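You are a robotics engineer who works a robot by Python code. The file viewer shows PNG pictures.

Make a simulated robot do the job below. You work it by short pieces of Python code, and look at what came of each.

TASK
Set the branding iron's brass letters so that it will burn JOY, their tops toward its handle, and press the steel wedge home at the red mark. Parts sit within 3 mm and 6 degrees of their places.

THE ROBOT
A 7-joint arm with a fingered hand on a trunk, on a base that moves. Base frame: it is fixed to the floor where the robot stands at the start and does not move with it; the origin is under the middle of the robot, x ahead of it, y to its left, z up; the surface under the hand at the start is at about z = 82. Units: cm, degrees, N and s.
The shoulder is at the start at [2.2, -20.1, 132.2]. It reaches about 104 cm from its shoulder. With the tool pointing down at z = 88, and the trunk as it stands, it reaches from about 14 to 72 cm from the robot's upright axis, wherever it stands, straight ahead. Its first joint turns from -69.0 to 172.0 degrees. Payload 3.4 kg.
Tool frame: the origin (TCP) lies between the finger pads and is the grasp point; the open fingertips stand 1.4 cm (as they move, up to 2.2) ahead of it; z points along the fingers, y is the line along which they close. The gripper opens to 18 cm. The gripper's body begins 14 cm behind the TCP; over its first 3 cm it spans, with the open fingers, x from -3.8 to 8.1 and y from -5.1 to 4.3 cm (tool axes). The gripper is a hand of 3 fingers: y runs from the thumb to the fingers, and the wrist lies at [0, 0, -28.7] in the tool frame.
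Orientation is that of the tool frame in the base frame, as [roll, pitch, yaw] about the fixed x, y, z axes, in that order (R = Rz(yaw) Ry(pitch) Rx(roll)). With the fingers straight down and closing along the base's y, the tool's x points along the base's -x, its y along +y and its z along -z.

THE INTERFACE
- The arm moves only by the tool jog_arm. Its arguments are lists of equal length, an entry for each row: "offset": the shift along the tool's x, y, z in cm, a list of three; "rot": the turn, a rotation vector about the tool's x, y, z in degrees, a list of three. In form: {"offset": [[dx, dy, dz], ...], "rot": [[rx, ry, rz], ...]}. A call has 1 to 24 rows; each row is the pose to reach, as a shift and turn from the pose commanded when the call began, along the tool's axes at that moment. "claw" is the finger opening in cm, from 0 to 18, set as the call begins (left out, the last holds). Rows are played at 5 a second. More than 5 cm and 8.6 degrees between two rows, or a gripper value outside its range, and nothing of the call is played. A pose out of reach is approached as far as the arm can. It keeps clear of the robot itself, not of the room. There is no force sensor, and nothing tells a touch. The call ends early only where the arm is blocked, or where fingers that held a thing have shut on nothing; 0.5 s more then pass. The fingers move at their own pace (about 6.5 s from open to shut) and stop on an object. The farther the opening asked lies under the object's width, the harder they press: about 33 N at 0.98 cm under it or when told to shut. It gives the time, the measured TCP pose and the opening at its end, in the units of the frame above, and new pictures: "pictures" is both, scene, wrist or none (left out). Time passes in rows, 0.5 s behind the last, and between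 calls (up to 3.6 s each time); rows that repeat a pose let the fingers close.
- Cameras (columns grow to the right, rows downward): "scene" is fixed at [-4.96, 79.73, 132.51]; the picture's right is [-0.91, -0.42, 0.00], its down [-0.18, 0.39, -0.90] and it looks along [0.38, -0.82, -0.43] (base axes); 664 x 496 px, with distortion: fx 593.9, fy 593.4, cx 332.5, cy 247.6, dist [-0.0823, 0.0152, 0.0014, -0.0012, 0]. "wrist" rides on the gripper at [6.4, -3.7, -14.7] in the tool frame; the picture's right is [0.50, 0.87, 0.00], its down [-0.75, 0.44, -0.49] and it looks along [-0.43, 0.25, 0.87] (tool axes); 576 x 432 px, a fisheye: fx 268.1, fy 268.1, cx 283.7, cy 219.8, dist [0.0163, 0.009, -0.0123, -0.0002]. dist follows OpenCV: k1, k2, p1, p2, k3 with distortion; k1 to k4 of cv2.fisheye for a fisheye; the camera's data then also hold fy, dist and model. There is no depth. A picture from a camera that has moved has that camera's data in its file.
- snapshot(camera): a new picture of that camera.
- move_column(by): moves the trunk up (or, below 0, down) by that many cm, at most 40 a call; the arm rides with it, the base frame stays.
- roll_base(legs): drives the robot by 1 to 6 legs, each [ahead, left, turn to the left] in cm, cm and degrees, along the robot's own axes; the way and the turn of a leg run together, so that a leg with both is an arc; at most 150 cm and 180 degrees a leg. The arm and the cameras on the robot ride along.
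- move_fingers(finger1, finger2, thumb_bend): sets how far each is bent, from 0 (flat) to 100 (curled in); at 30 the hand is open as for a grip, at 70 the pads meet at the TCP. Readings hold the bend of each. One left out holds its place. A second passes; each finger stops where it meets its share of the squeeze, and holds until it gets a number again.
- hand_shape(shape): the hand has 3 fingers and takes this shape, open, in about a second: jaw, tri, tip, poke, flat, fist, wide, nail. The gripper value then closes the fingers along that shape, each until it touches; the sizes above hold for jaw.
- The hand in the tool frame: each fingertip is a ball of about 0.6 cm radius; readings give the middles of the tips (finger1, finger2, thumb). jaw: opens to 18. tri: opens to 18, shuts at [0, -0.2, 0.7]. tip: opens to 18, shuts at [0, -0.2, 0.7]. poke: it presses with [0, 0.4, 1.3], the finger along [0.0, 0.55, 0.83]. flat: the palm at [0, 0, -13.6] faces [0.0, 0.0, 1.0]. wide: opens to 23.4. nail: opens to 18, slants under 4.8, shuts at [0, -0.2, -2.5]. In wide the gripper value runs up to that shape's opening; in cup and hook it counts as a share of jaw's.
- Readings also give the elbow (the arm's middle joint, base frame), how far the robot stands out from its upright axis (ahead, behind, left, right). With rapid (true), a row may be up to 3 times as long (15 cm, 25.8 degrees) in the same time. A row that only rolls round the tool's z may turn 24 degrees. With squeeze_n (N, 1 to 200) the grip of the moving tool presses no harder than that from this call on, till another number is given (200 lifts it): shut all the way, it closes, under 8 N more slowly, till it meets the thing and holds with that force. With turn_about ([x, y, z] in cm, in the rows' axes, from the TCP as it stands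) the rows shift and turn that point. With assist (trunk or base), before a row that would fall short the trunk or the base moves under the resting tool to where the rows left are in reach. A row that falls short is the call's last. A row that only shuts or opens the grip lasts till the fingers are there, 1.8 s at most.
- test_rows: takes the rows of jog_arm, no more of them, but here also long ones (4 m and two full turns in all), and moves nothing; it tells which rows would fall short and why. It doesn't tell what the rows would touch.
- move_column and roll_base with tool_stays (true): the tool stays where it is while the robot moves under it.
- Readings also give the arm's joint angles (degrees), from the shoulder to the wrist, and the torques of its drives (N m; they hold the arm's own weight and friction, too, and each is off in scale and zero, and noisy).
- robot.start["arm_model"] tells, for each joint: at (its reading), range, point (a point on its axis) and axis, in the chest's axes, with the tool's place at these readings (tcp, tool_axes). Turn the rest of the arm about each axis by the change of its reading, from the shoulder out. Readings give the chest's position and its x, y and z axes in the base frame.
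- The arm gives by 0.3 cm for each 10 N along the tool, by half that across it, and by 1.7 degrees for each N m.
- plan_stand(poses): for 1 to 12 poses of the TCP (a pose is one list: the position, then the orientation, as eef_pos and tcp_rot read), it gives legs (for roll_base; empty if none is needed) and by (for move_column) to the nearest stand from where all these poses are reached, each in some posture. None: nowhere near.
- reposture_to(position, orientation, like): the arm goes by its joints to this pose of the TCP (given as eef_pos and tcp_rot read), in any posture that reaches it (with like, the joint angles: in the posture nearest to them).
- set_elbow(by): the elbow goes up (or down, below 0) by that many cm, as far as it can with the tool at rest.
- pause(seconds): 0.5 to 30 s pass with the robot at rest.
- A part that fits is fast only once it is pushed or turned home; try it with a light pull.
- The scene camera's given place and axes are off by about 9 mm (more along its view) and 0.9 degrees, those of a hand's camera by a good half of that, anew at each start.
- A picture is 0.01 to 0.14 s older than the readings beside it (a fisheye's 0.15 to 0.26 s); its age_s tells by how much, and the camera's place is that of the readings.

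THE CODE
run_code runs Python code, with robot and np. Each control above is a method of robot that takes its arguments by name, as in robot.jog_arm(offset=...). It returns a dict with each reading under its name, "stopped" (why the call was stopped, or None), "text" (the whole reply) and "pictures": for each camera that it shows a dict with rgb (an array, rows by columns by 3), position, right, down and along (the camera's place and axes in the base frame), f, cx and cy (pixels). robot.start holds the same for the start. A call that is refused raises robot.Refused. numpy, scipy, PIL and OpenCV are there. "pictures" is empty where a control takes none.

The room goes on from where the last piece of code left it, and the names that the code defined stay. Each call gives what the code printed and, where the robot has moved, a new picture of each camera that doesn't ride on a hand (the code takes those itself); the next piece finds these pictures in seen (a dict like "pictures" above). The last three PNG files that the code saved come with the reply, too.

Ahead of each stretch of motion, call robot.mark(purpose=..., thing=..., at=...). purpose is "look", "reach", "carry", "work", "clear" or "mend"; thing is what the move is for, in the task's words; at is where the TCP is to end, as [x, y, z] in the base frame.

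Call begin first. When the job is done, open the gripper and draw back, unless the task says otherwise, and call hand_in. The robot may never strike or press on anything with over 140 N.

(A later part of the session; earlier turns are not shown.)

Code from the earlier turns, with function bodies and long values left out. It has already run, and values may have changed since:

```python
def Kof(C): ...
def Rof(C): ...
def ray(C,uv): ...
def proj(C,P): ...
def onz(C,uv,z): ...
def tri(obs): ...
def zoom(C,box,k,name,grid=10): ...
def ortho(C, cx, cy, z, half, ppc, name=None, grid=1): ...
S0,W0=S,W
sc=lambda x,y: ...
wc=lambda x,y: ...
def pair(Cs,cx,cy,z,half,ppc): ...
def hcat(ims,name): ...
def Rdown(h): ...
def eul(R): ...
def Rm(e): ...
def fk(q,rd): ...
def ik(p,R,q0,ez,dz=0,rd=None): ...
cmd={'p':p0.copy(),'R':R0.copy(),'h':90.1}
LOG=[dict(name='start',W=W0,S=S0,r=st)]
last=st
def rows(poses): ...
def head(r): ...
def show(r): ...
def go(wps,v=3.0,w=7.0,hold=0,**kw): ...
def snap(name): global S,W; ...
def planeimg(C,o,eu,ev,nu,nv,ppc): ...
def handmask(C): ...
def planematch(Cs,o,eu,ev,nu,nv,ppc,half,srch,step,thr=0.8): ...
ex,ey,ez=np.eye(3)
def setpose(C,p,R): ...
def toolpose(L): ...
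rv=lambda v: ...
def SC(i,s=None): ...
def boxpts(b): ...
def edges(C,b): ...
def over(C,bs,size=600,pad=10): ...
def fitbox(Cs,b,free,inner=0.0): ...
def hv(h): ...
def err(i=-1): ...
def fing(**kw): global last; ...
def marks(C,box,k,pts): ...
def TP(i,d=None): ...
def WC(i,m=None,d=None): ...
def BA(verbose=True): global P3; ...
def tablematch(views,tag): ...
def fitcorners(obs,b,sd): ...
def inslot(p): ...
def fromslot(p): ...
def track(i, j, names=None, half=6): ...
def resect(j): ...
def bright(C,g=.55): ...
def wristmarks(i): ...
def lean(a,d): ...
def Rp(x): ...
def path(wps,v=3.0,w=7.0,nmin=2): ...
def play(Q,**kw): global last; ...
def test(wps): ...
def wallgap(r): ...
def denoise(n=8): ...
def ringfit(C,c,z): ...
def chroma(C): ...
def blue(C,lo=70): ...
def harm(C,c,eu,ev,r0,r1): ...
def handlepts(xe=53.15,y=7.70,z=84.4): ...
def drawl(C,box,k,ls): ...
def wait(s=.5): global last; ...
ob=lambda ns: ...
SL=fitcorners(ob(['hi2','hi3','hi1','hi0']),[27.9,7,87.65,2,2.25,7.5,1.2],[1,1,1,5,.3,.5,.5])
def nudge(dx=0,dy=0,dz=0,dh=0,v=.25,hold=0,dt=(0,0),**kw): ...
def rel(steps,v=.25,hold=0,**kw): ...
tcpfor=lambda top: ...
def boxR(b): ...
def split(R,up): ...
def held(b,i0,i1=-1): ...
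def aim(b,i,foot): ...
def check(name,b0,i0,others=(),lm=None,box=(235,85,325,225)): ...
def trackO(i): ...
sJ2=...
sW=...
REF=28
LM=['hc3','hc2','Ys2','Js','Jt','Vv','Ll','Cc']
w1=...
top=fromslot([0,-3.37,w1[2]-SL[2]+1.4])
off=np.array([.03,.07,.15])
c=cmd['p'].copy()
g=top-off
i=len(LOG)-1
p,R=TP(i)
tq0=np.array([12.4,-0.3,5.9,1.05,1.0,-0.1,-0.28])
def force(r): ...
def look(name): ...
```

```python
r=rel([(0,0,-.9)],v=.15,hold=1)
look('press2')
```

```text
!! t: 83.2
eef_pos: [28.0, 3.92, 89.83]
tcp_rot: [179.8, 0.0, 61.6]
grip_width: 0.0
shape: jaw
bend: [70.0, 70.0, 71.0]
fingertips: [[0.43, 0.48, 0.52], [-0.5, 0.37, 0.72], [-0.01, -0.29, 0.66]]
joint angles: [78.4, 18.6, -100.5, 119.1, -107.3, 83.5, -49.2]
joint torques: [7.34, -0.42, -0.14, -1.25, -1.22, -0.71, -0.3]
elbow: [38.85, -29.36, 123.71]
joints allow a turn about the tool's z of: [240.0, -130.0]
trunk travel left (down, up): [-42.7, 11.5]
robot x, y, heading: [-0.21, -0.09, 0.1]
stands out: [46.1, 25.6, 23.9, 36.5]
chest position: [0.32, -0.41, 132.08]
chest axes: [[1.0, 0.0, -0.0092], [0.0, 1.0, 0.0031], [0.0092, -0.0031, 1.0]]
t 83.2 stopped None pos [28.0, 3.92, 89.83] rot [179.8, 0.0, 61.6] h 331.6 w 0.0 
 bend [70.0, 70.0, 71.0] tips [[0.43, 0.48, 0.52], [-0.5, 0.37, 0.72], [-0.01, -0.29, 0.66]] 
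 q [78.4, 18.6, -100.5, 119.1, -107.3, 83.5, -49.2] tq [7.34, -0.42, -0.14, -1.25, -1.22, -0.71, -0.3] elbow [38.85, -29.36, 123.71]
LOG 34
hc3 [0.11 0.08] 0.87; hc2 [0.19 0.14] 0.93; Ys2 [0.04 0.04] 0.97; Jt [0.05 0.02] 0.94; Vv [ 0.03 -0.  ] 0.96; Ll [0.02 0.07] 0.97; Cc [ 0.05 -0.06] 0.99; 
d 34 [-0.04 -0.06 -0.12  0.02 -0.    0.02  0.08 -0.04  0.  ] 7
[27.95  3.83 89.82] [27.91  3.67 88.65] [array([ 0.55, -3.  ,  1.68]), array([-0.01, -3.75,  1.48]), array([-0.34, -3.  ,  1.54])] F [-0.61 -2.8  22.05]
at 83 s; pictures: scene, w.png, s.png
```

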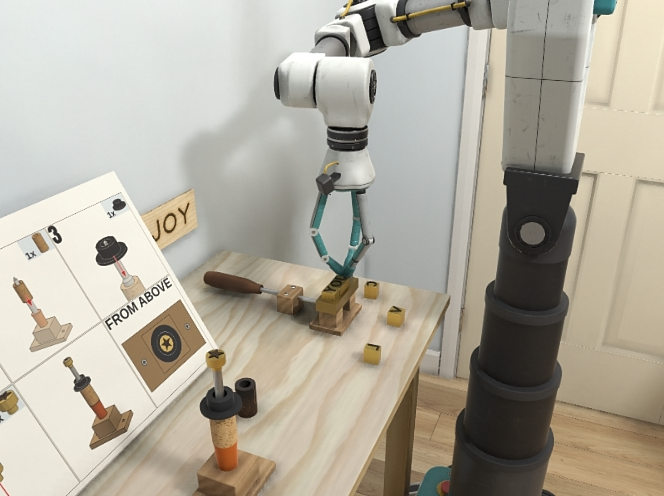

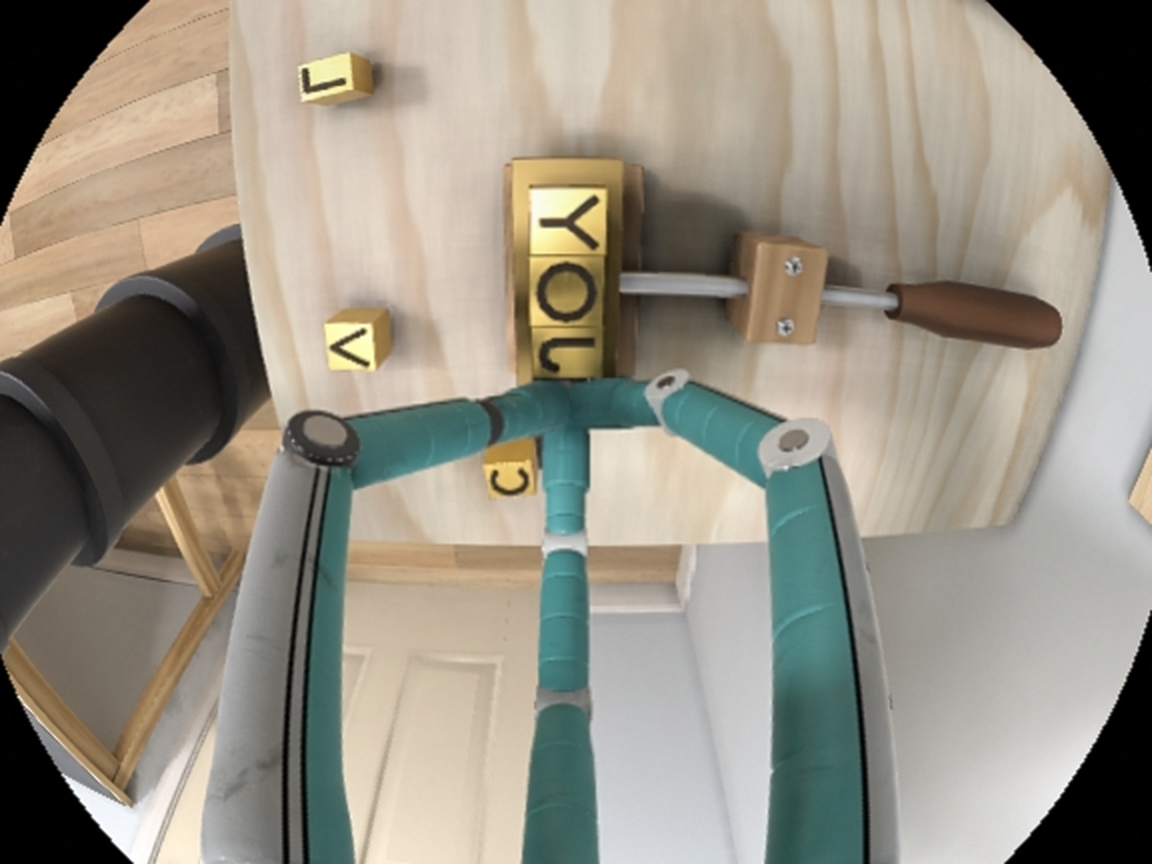

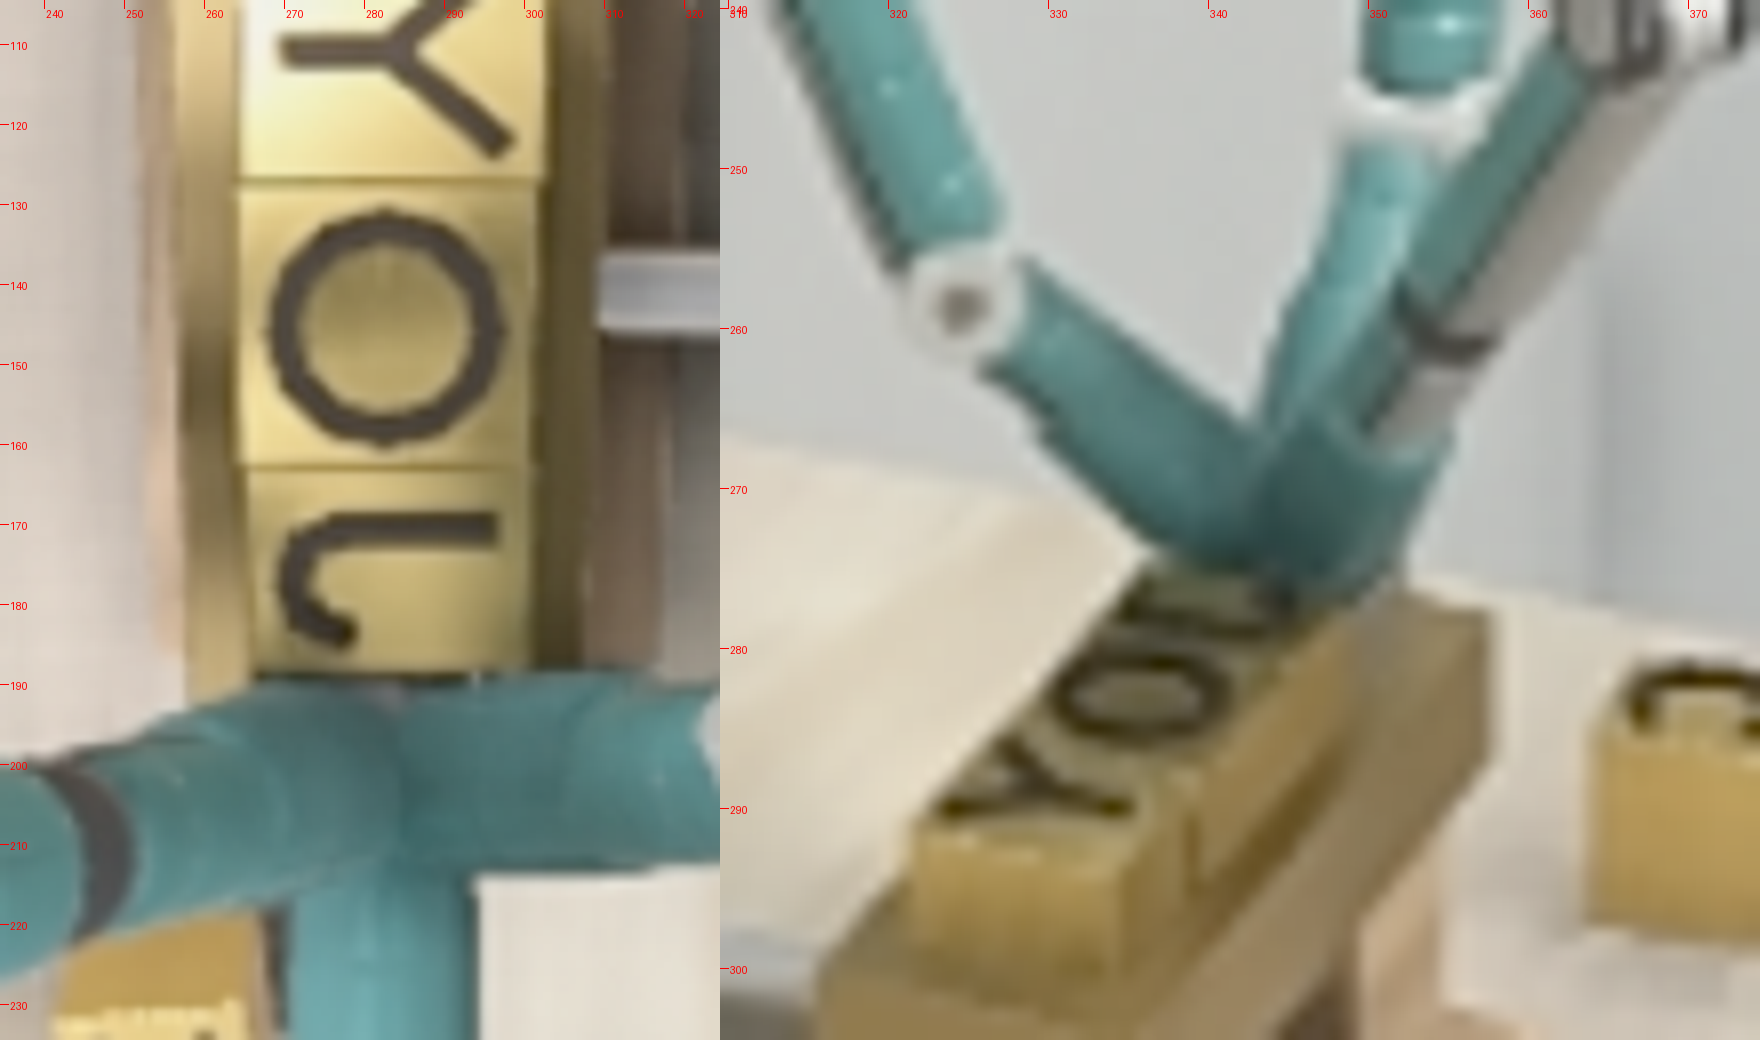

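```python
r=rel([(0,0,-.7)],v=.18,hold=1);print('F',force(r),r['stopped'])
snap('press3');a=zoom(bright(LOG[-1]['S'],.7),(310,240,375,305),14,None)
if not r['stopped']:
    c=cmd['p'].copy()
    r=go([(c[0],c[1],90.6,331.75,0,0)],v=.6)
    snap('pressed');denoise(4)
hcat([a,zoom(bright(LOG[-1]['S'],.7),(310,240,375,305),14,None)],'s.png')
hcat([zoom(bright(LOG[i]['S'],.7),(328,262,362,296),26,None) for i in (32,-1)],'o.png')
```

```text
!! t: 84.7
eef_pos: [27.98, 3.93, 89.78]
tcp_rot: [179.8, -0.1, 61.7]
grip_width: 0.12
shape: jaw
bend: [70.0, 70.0, 72.0]
fingertips: [[0.43, 0.48, 0.52], [-0.5, 0.37, 0.72], [-0.01, -0.29, 0.66]]
joint angles: [78.3, 18.6, -100.5, 118.9, -107.4, 83.4, -49.4]
joint torques: [4.72, 1.76, -3.07, -2.07, -3.08, -0.83, -0.24]
elbow: [38.83, -29.28, 123.82]
joints allow a turn about the tool's z of: [240.0, -130.0]
trunk travel left (down, up): [-42.7, 11.5]
robot x, y, heading: [-0.21, -0.09, 0.1]
stands out: [46.0, 25.6, 23.9, 36.5]
chest position: [0.26, -0.38, 132.11]
chest axes: [[1.0, 0.0, -0.0081], [0.0, 1.0, 0.0036], [0.0081, -0.0036, 1.0]]
t 84.7 stopped None pos [27.98, 3.93, 89.78] rot [179.8, -0.1, 61.7] h 331.7 w 0.12 
 bend [70.0, 70.0, 72.0] tips [[0.43, 0.48, 0.52], [-0.5, 0.37, 0.72], [-0.01, -0.29, 0.66]] 
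 q [78.3, 18.6, -100.5, 118.9, -107.4, 83.4, -49.4] tq [4.72, 1.76, -3.07, -2.07, -3.08, -0.83, -0.24] elbow [38.83, -29.28, 123.82]
F [-2.05 -1.79 32.64] None
LOG 35
t 86.4 stopped None pos [27.91, 3.65, 90.6] rot [179.9, 0.2, 61.7] h 331.7 w 0.0 
 bend [70.0, 70.0, 71.0] tips [[0.39, 0.35, 0.6], [-0.53, 0.34, 0.71], [-0.02, -0.36, 0.67]] 
 q [79.1, 18.8, -99.9, 119.8, -106.3, 84.2, -49.0] tq [13.06, -0.08, 6.17, 1.11, 1.27, 0.03, -0.32] elbow [38.64, -29.64, 124.28]
LOG 36
at 86 s; pictures: scene, w.png, s.png, o.png
```

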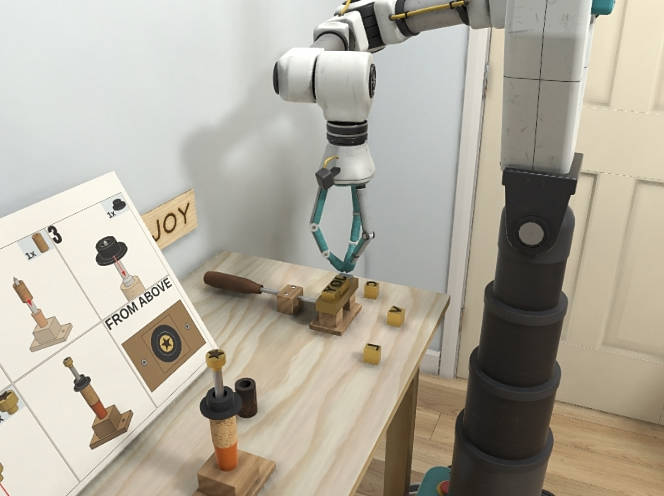

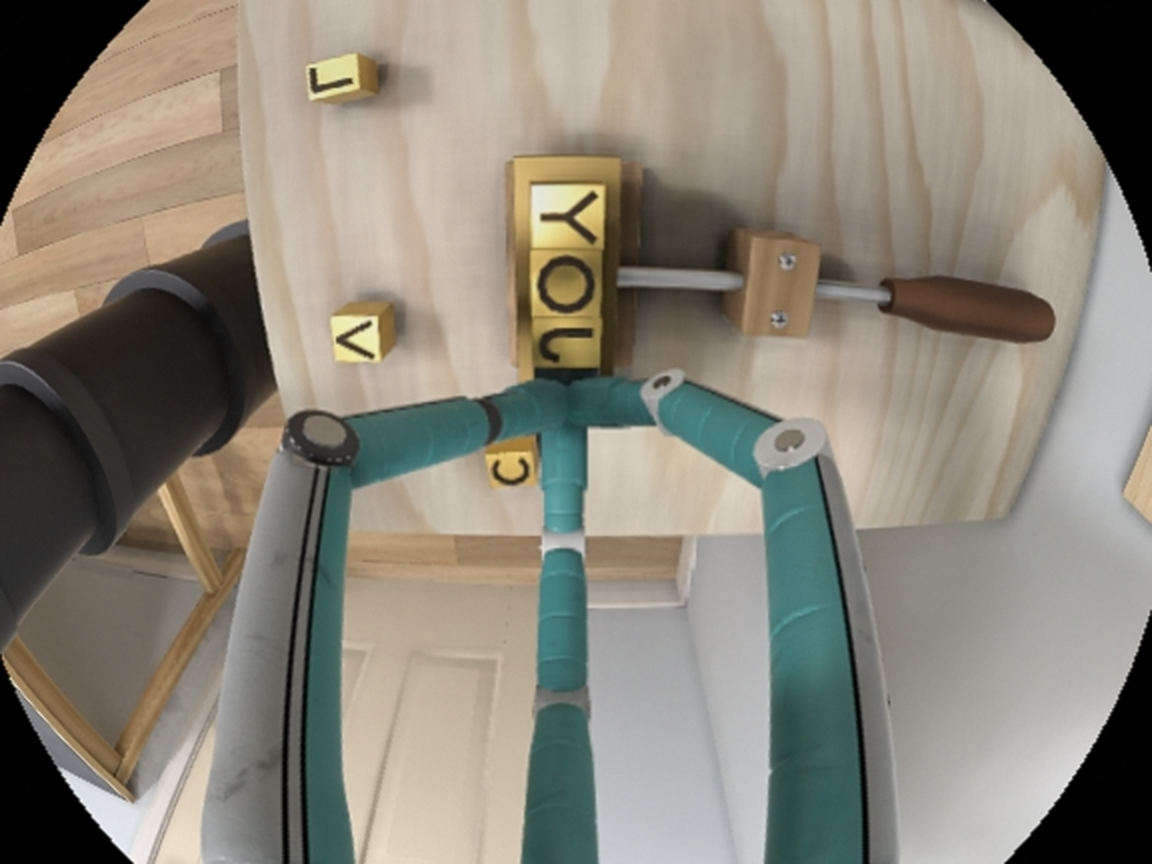

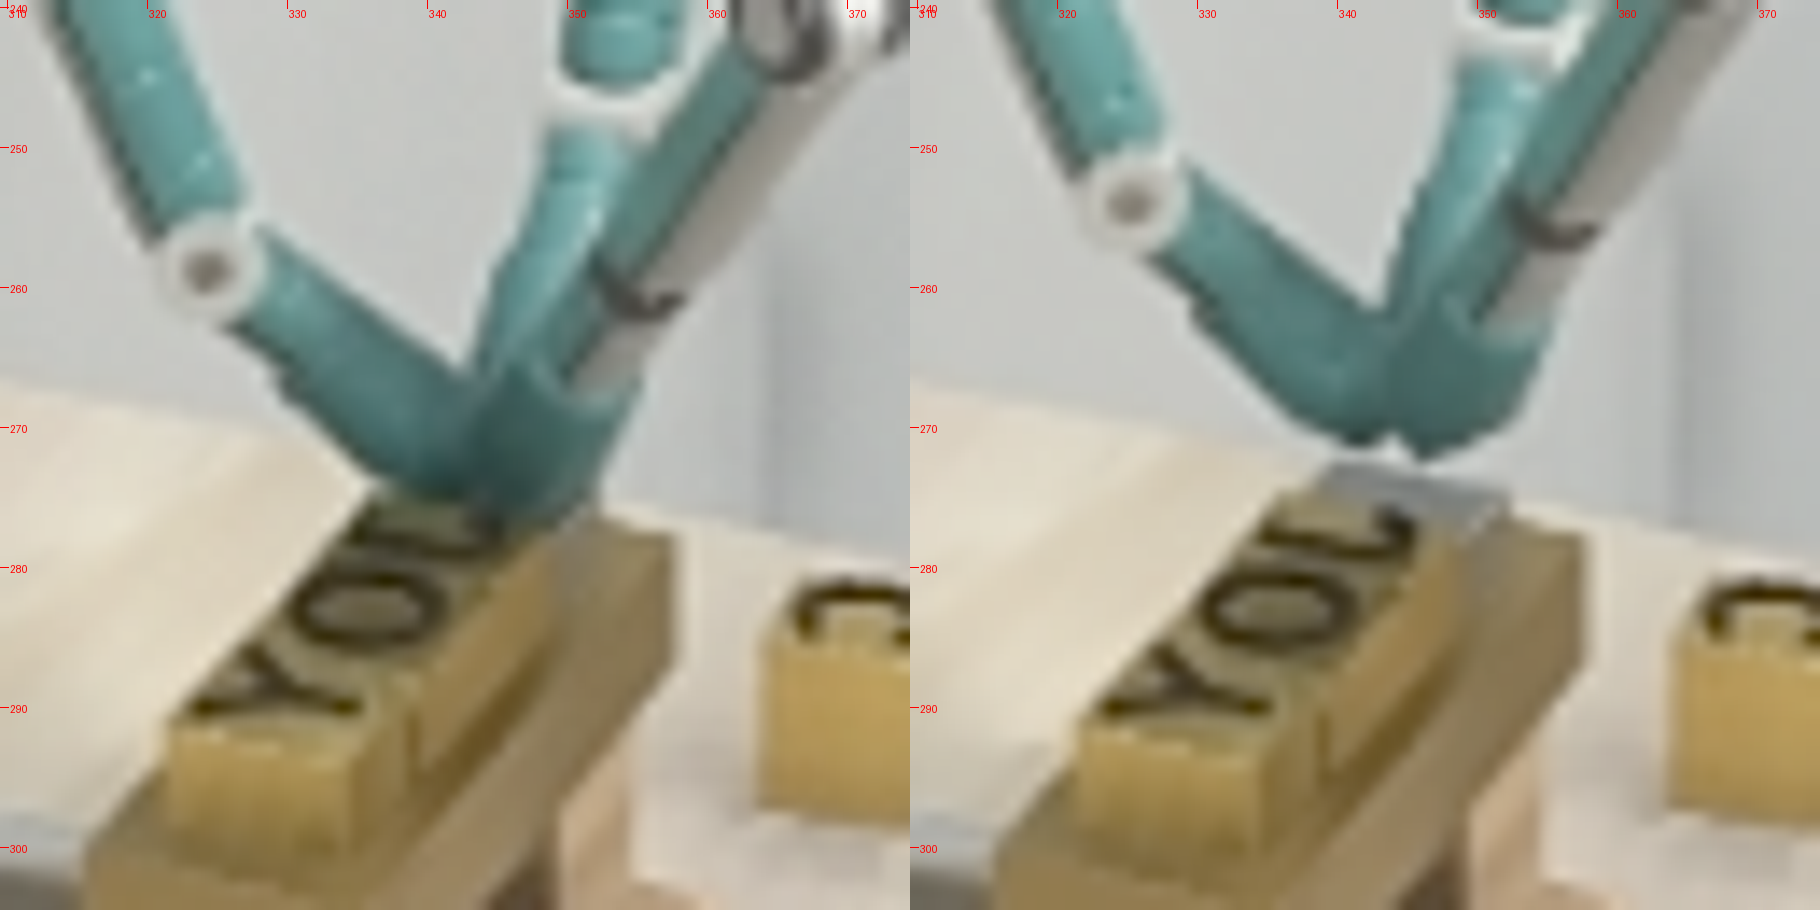

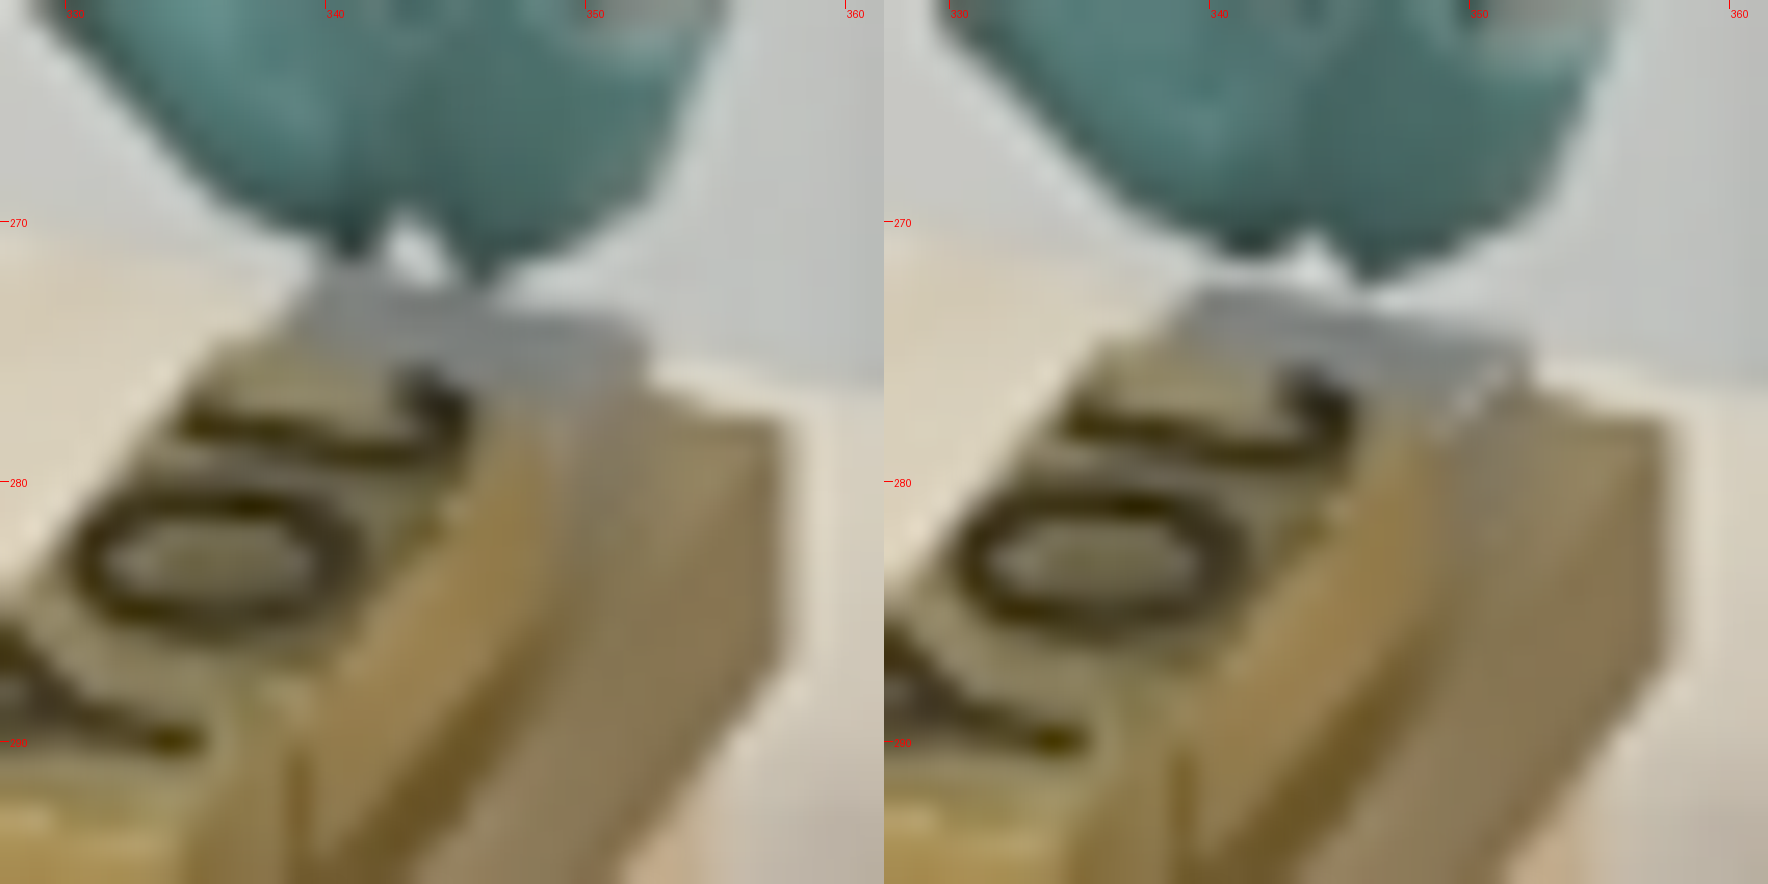

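```python
g=fromslot([-.05,-3.9,1.46])-[.02,.06,.1];print(g)
robot.mark(purpose='work',thing='steel wedge',at=[float(x) for x in (g+[0,0,.55]).round(1)])
r=go([(g[0],g[1],90.35,331.75,0,0)],v=.2,claw=3.7,squeeze_n=5)
T=np.array(r['fingertips']);assert np.linalg.norm(T[0]-T[2])>3.7
r=go([(*g,331.75,0,0)],v=.5)
r=fing(finger1=66,thumb_bend=66)
snap('pinch');denoise(4);i=len(LOG)-1;track(REF,i,LM);resect(i);p,R=TP(i);print(p,[inslot(p+R@np.array(t)) for t in last['fingertips']],'F',force(last))
hcat([zoom(bright(LOG[-1]['W'],.7),(235,105,325,235),8,None),zoom(bright(LOG[-1]['S'],.7),(310,250,370,310),16,None)],'s.png')
```

```text
[27.99  3.   88.99]
t 88.6 stopped None pos [28.1, 3.07, 90.43] rot [179.9, 0.3, 61.7] h 331.7 w 3.82 
 bend [62.0, 62.0, 61.0] tips [[2.2, 1.3, 0.72], [-2.16, 1.32, 0.72], [0.03, -2.49, 0.71]] 
 q [79.0, 19.8, -100.2, 120.2, -106.6, 83.9, -49.4] tq [12.37, -0.09, 5.5, 1.36, 1.01, -0.15, -0.33] elbow [38.57, -30.19, 124.09]
t 89.9 stopped None pos [28.09, 2.87, 89.07] rot [179.9, 0.3, 61.7] h 331.7 w 3.82 
 bend [62.0, 62.0, 61.0] tips [[2.2, 1.3, 0.72], [-2.16, 1.32, 0.72], [0.03, -2.49, 0.71]] 
 q [77.9, 19.8, -101.2, 119.5, -108.1, 83.1, -49.7] tq [12.49, -0.23, 5.64, 0.99, 0.99, -0.17, -0.3] elbow [38.45, -30.32, 123.28]
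t 91.3 stopped None pos [28.07, 2.89, 89.1] rot [179.9, 0.2, 61.7] h 331.7 w 1.69 
 bend [64.0, 62.0, 66.0] tips [[1.66, 0.95, 0.82], [-2.16, 1.32, 0.72], [0.01, -1.83, 0.86]] 
 q [77.9, 19.8, -101.1, 119.6, -108.1, 83.1, -49.6] tq [12.73, 0.33, 5.61, 1.21, 1.09, 0.29, -0.27] elbow [38.45, -30.32, 123.28]
LOG 37
hc2 [ 0.11 -0.09] 0.93; Ys2 [ 0.03 -0.11] 0.93; Jt [ 0.04 -0.14] 0.95; Vv [ 0.01 -0.16] 0.97; Ll [-0.01 -0.12] 0.97; Cc [ 0.03 -0.21] 0.98; 
d 37 [-0.03  0.06 -0.08 -0.01 -0.01  0.    0.12  0.13  0.02] 6
[27.99  3.02 89.12] [array([ 1.58, -2.98,  0.67]), array([-0.01, -6.48,  0.79]), array([-1.65, -3.02,  0.63])] F [-0.1   1.74 -1.04]
at 91 s; pictures: scene, w.png, s.png
```

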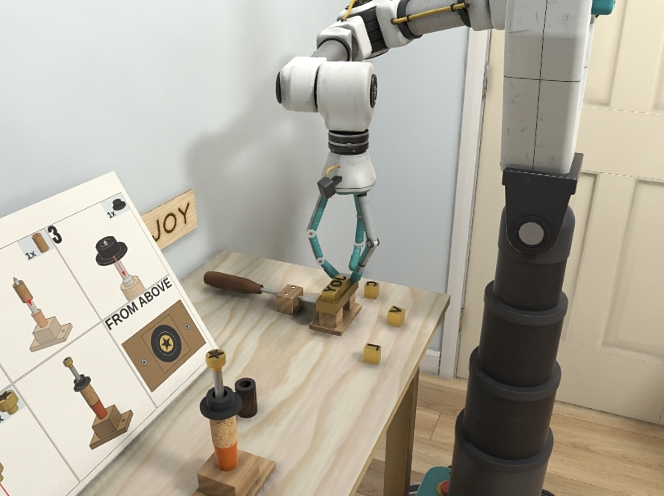

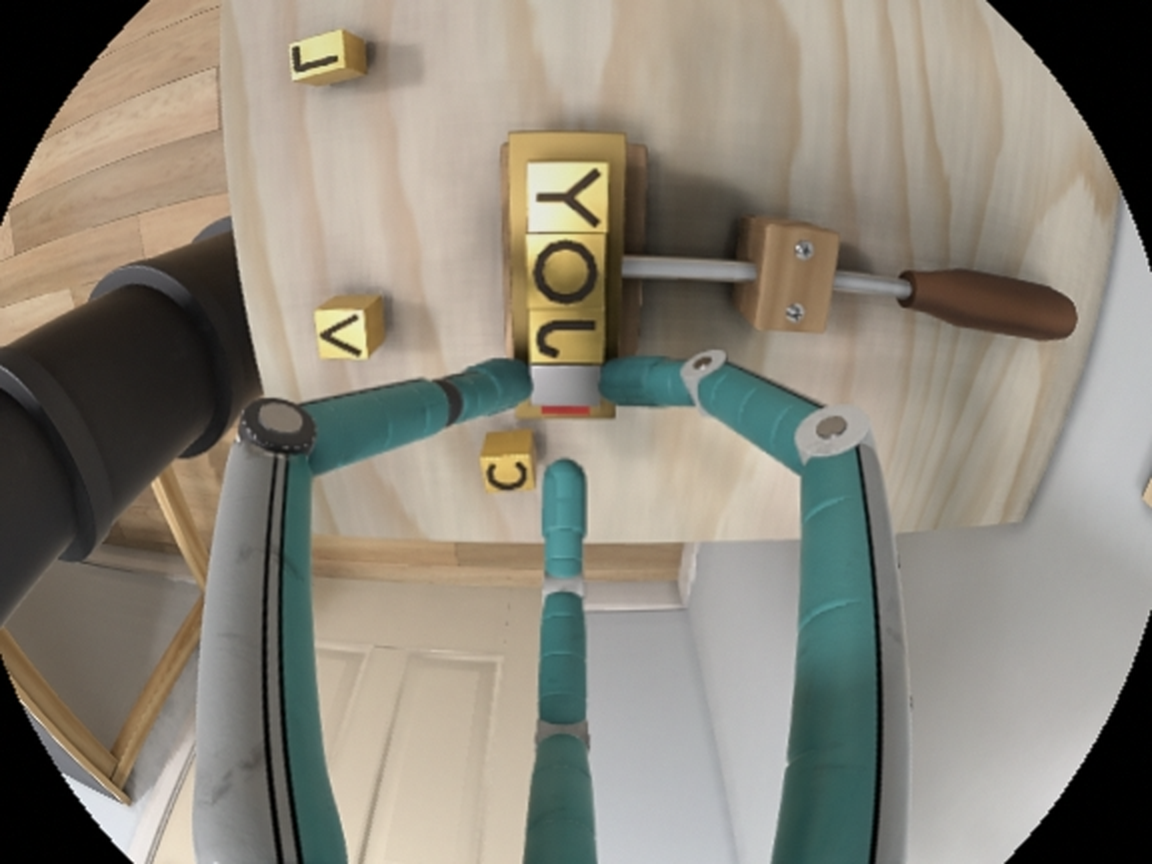

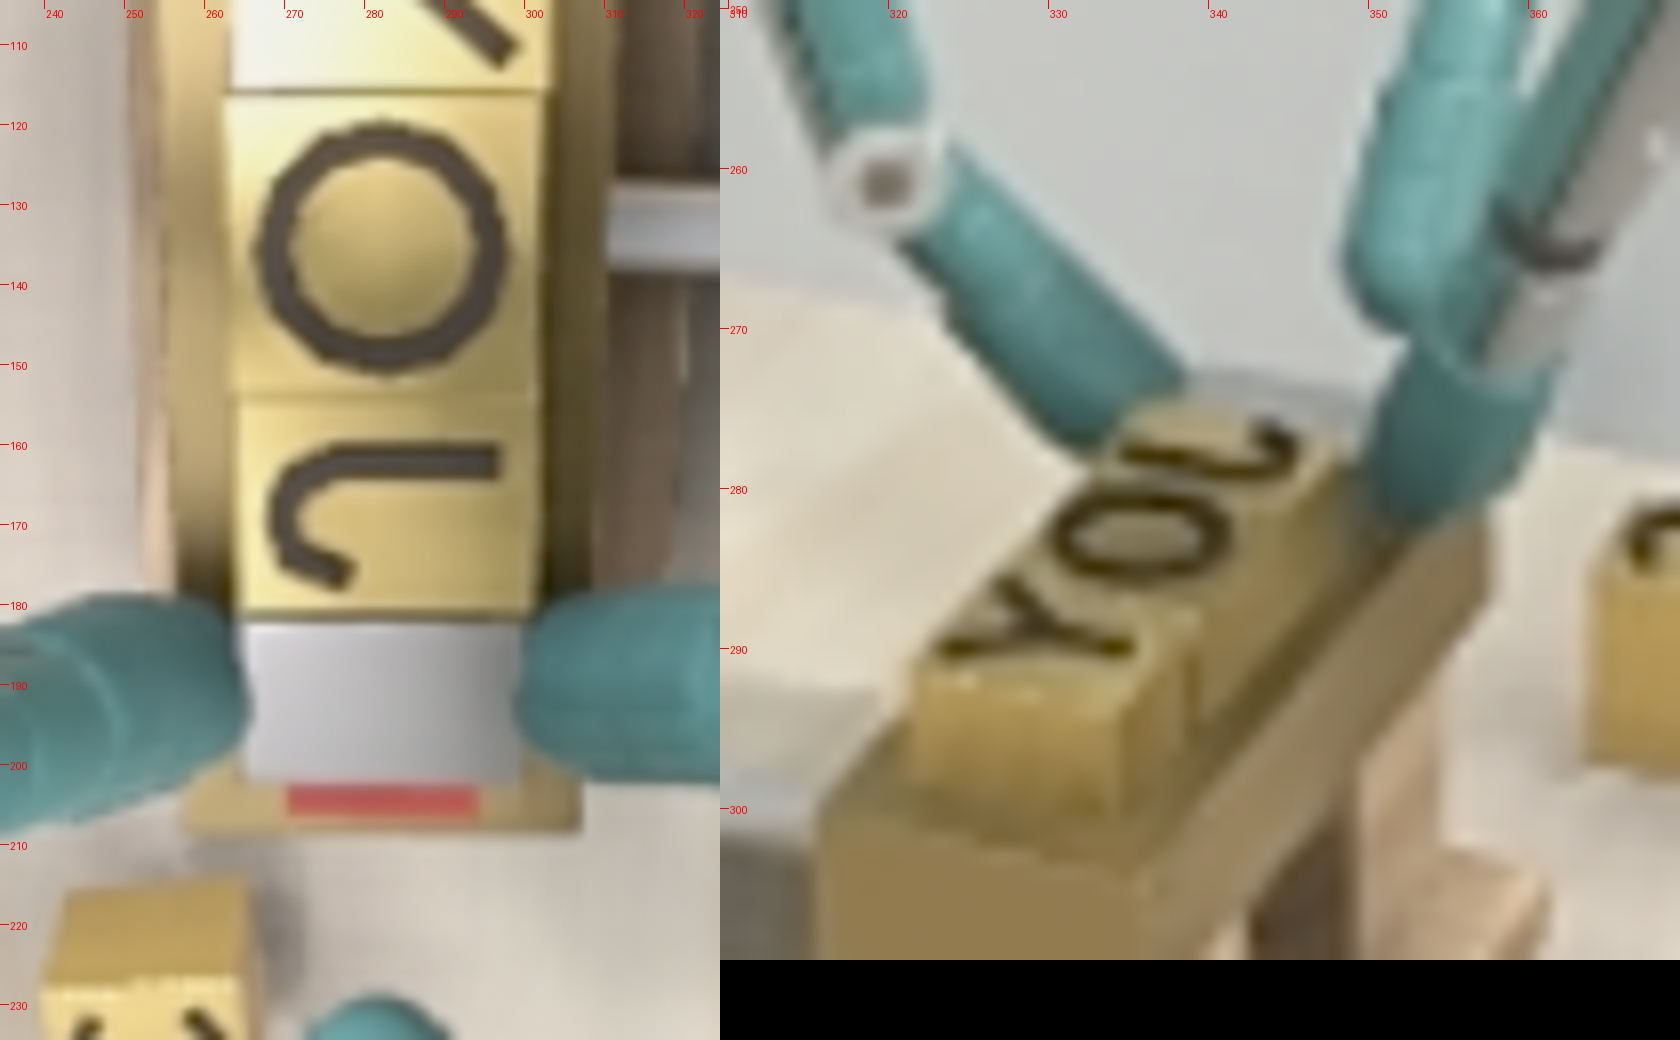

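```python
r=rel([(0,0,.35)],v=.1,hold=1)
snap('pull');denoise(4);i=len(LOG)-1;track(REF,i,LM);resect(i);p,R=TP(i);print(p,cmd['p'],[inslot(p+R@np.array(t)) for t in last['fingertips']],'F',force(last))
hcat([zoom(bright(LOG[i]['S'],.7),(328,262,362,296),26,None) for i in (-2,-1)],'o.png')
hcat([zoom(bright(LOG[i]['W'],.7),(252,160,312,220),15,None) for i in (-2,-1)],'s.png')
```

```text
t 92.9 stopped None pos [28.01, 3.09, 89.33] rot [179.9, 0.3, 61.7] h 331.7 w 1.6 
 bend [64.0, 62.0, 65.0] tips [[1.66, 0.95, 0.82], [-2.16, 1.32, 0.72], [0.01, -1.73, 0.77]] 
 q [78.1, 19.8, -100.9, 119.7, -107.8, 83.4, -49.5] tq [13.57, -1.47, 6.59, 1.17, 1.32, -0.1, -0.25] elbow [38.56, -30.12, 123.71]
LOG 38
hc2 [0.09 0.03] 0.93; Ys2 [0.02 0.01] 0.93; Jt [ 0.04 -0.02] 0.93; Vv [ 0.01 -0.03] 0.97; Ll [-0.01  0.01] 0.97; Cc [ 0.03 -0.09] 0.96; 
d 38 [-0.02 -0.02 -0.08  0.01 -0.    0.    0.06  0.01  0.02] 6
[27.98  3.02 89.34] [27.99  3.   89.34] [array([ 1.57, -2.98,  0.88]), array([-0.02, -6.47,  1.  ]), array([-1.57, -3.07,  0.94])] F [ 0.07 -0.92 -2.87]
at 93 s; pictures: scene, w.png, o.png, s.png
```

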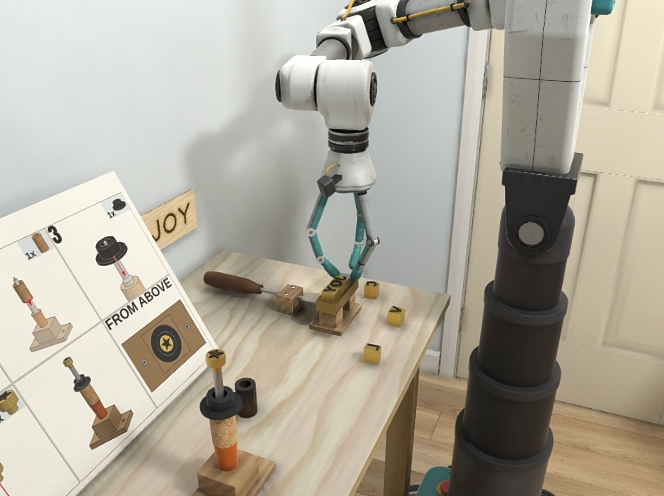

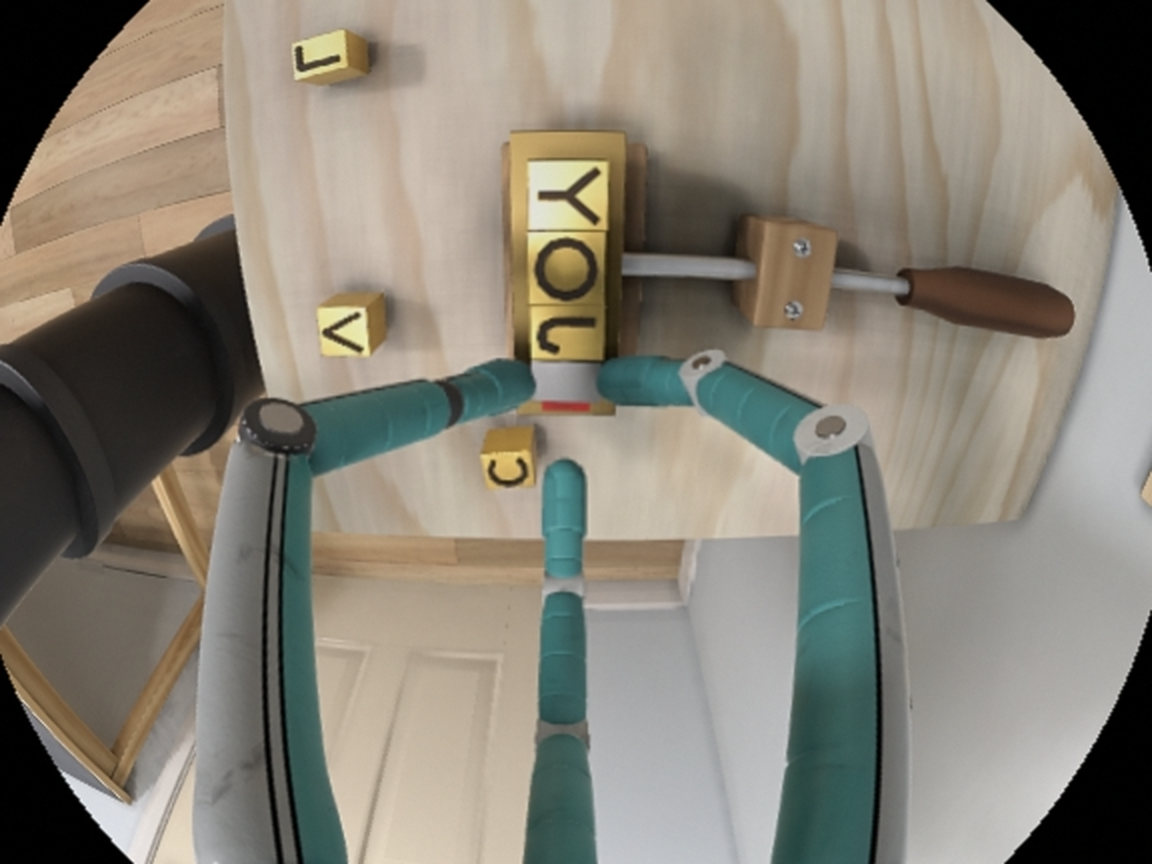

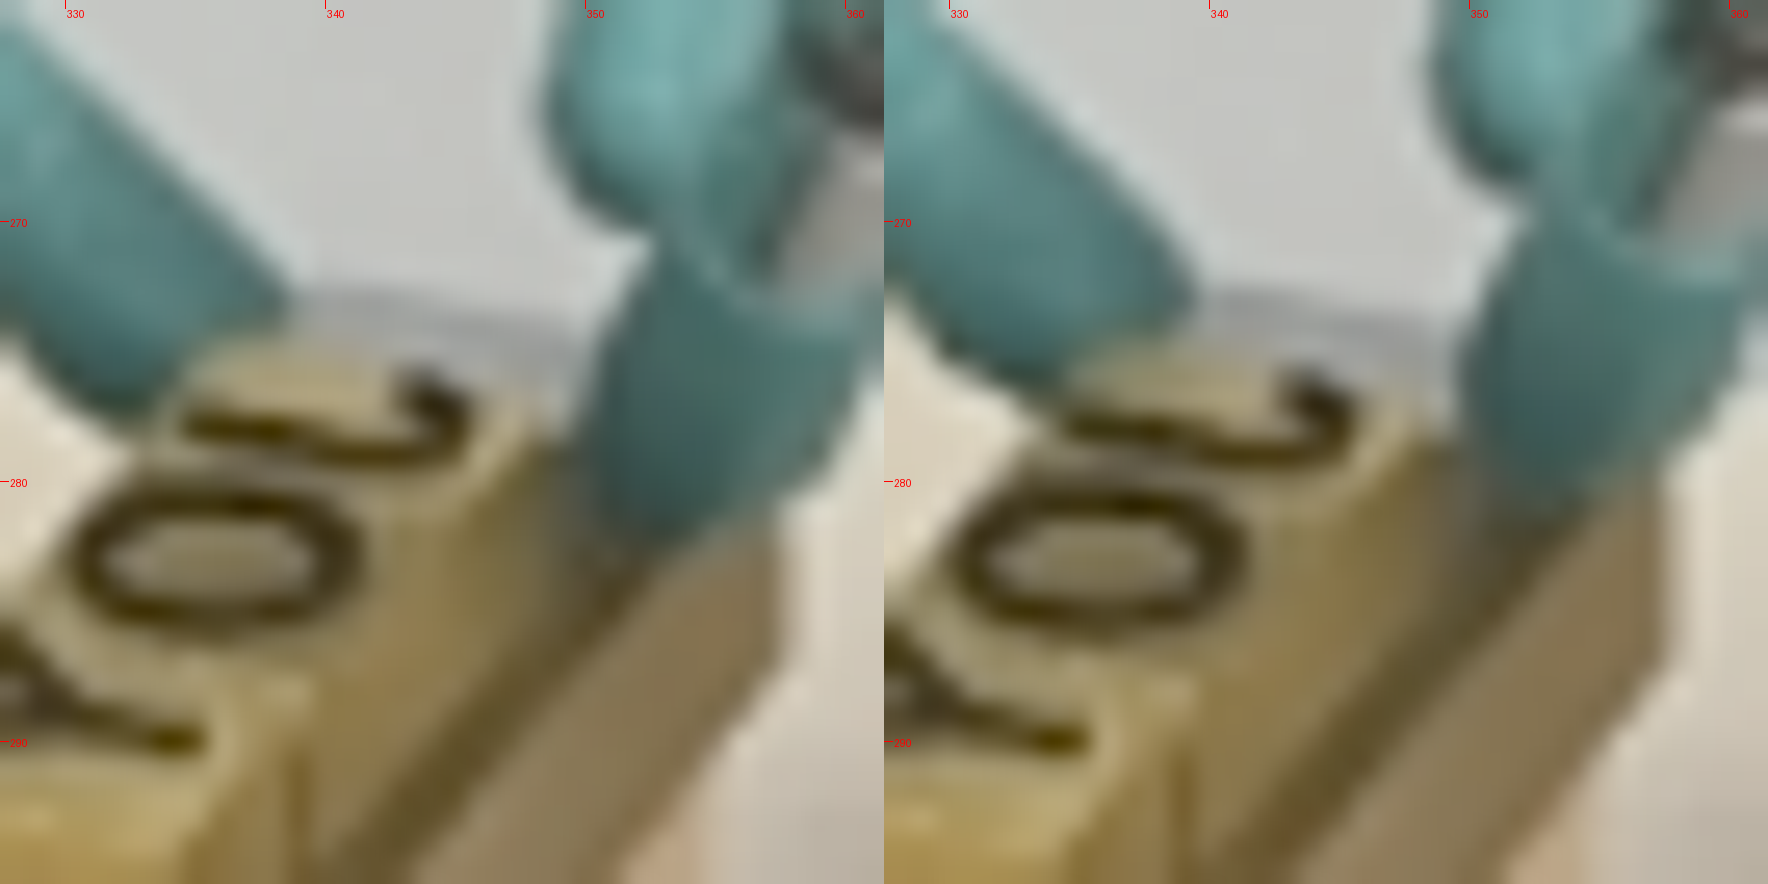

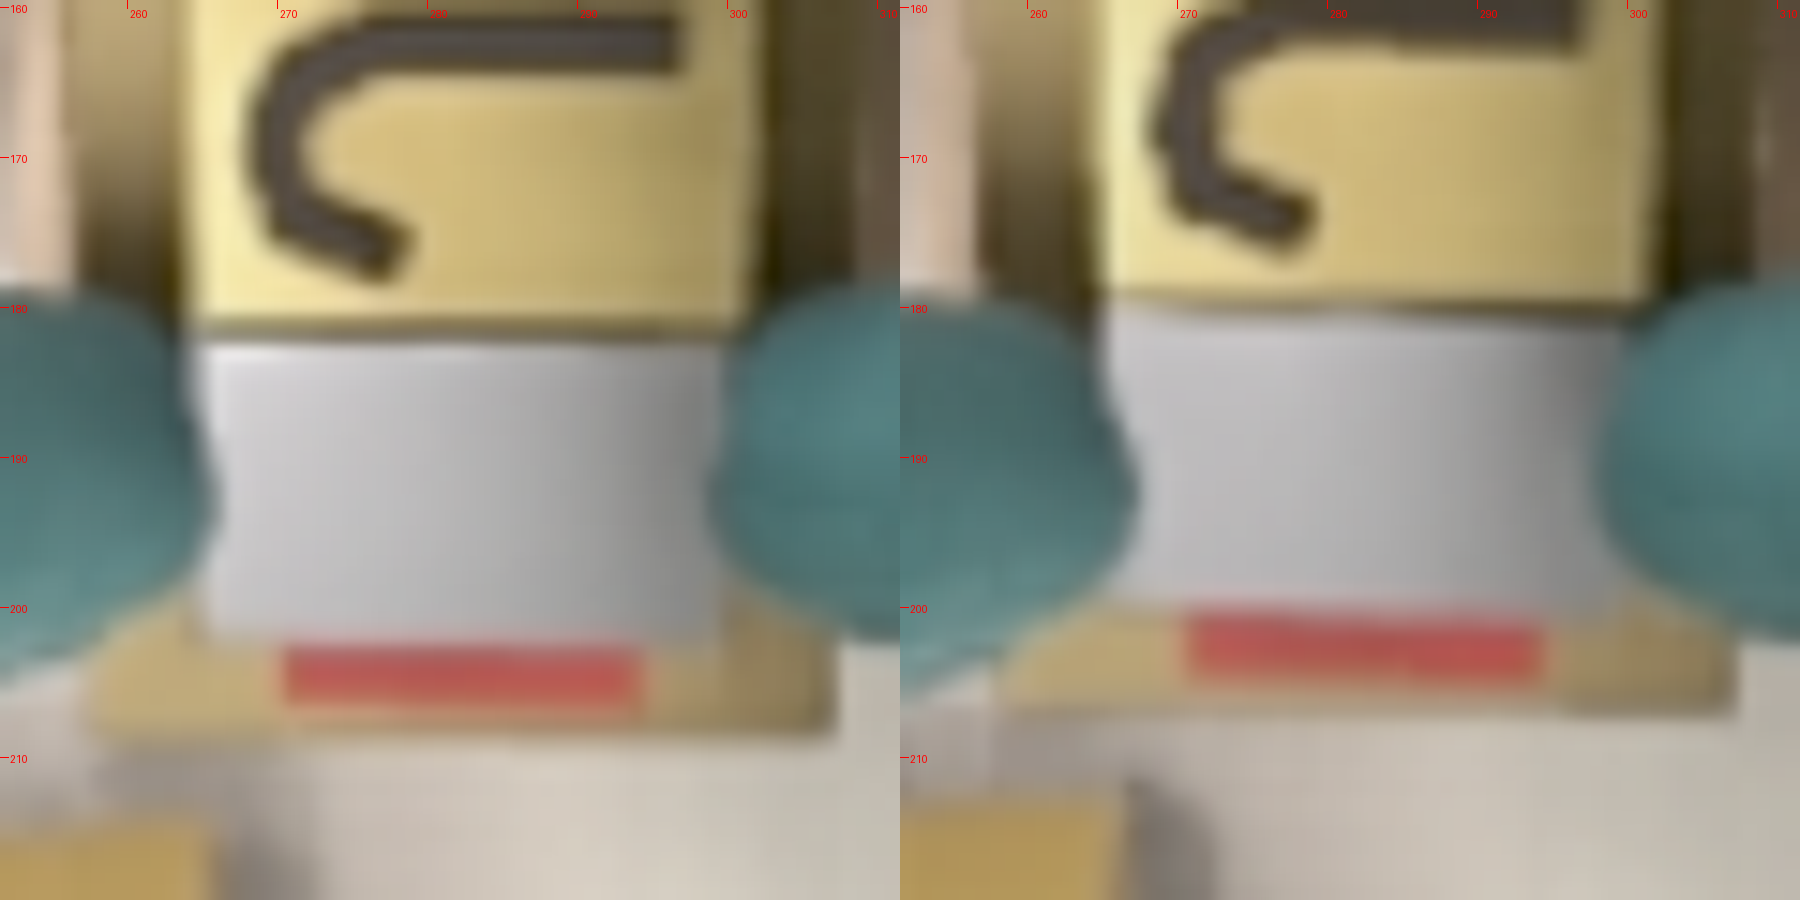

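```python
robot.mark(purpose='clear',thing='steel wedge',at=[29,2,103])
r=fing(finger1=62,thumb_bend=62)
c=cmd['p'].copy()
r=go([(c[0],c[1],93,331.75),(29,2,103,331.75)],v=1.8,claw=8,hold=1)
snap('final');denoise(4)
for i in (37,38): harm(WC(i),P3['Os'],ex,ey,.35,1.0)
wf=fitcorners([(WC(37),{0:(300.3,182.4),1:(264.2,182.4),2:(265,202.4),3:(299.7,202.7)}),(SC(36),{3:(339.2,272.2),2:(352.4,274.7)})],[28,4,88.6,1.75,2.2,1.37,2.05,0,0],[1,1,1,5,.02,.05,.03,2,2]);print(wf,inslot(wf))
hcat([ortho(WC(37),28,7,88.94,(2.5,5.5),85),zoom(bright(LOG[-1]['S'],.8),(305,262,365,322),14,None)],'o.png')
hcat([zoom(S0,(170,230,440,496),3,None,0),zoom(LOG[-1]['S'],(170,230,440,496),3,None,0)],'s.png')
```

```text
t 93.8 stopped None pos [28.07, 3.1, 89.51] rot [179.9, 0.3, 61.7] h 331.7 w 2.59 
 bend [62.0, 62.0, 62.0] tips [[2.06, 1.24, 0.84], [-2.16, 1.32, 0.72], [-0.03, -2.42, 0.75]] 
 q [78.2, 19.7, -100.9, 119.7, -107.7, 83.4, -49.5] tq [12.77, -0.96, 5.7, 1.15, 1.1, -0.05, -0.24] elbow [38.56, -30.12, 123.71]
t 96.3 stopped None pos [28.99, 2.11, 103.13] rot [179.9, 0.3, 61.7] h 331.7 w 8.01 
 bend [52.0, 52.0, 52.0] tips [[4.02, 2.32, 0.65], [-4.13, 2.28, 0.72], [-0.04, -4.58, 0.76]] 
 q [89.7, 22.1, -89.6, 123.8, -90.7, 90.8, -50.1] tq [13.15, 0.15, 6.21, -0.5, 1.23, 0.05, -0.27] elbow [38.86, -31.78, 131.55]
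LOG 39
[27.88  7.6  89.02] r 0.7553369433059
[(2, np.float64(9.7), 106.3), (3, np.float64(4.3), 90.9), (4, np.float64(2.6), 45.1), (5, np.float64(1.9), 63.0), (6, np.float64(1.9), 14.1), (7, np.float64(1.4), 40.2), (8, np.float64(0.9), 13.1), (9, np.float64(1.4), 20.4), (10, np.float64(1.0), 32.7), (11, np.float64(1.4), 19.8), (12, np.float64(8.9), 1.3), (13, np.float64(0.7), 16.2), (14, np.float64(0.2), 5.8), (15, np.float64(0.8), 5.7), (16, np.float64(1.8), 11.1), (17, np.float64(0.4), 10.6), (18, np.float64(1.4), 2.5), (19, np.float64(0.6), 11.5), (20, np.float64(1.8), 11.5), (21, np.float64(0.7), 14.2)]
[27.89  7.6  89.02] r 0.7544255744312321
[(2, np.float64(10.0), 101.1), (3, np.float64(1.9), 92.6), (4, np.float64(2.6), 48.3), (5, np.float64(2.4), 50.9), (6, np.float64(0.8), 25.1), (7, np.float64(0.6), 23.8), (8, np.float64(0.6), 27.9), (9, np.float64(0.1), 33.6), (10, np.float64(0.2), 19.0), (11, np.float64(1.6), 9.3), (12, np.float64(8.2), 2.2), (13, np.float64(1.0), 16.5), (14, np.float64(0.7), 4.8), (15, np.float64(0.7), 7.7), (16, np.float64(2.0), 14.2), (17, np.float64(2.0), 18.1), (18, np.float64(0.8), 4.4), (19, np.float64(0.5), 6.8), (20, np.float64(2.1), 11.5), (21, np.float64(0.4), 0.2)]
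 res [ 0.1 -0.   0.1 -0.   0.   0.1  0.2 -0.2  0.8 -0.1  0.3 -0.1]
[28.    3.94 88.54  2.23  2.2   1.36  2.05  0.16 -0.43] [-0.04 -3.03  0.91]
at 96 s; pictures: scene, w.png, o.png, s.png
```

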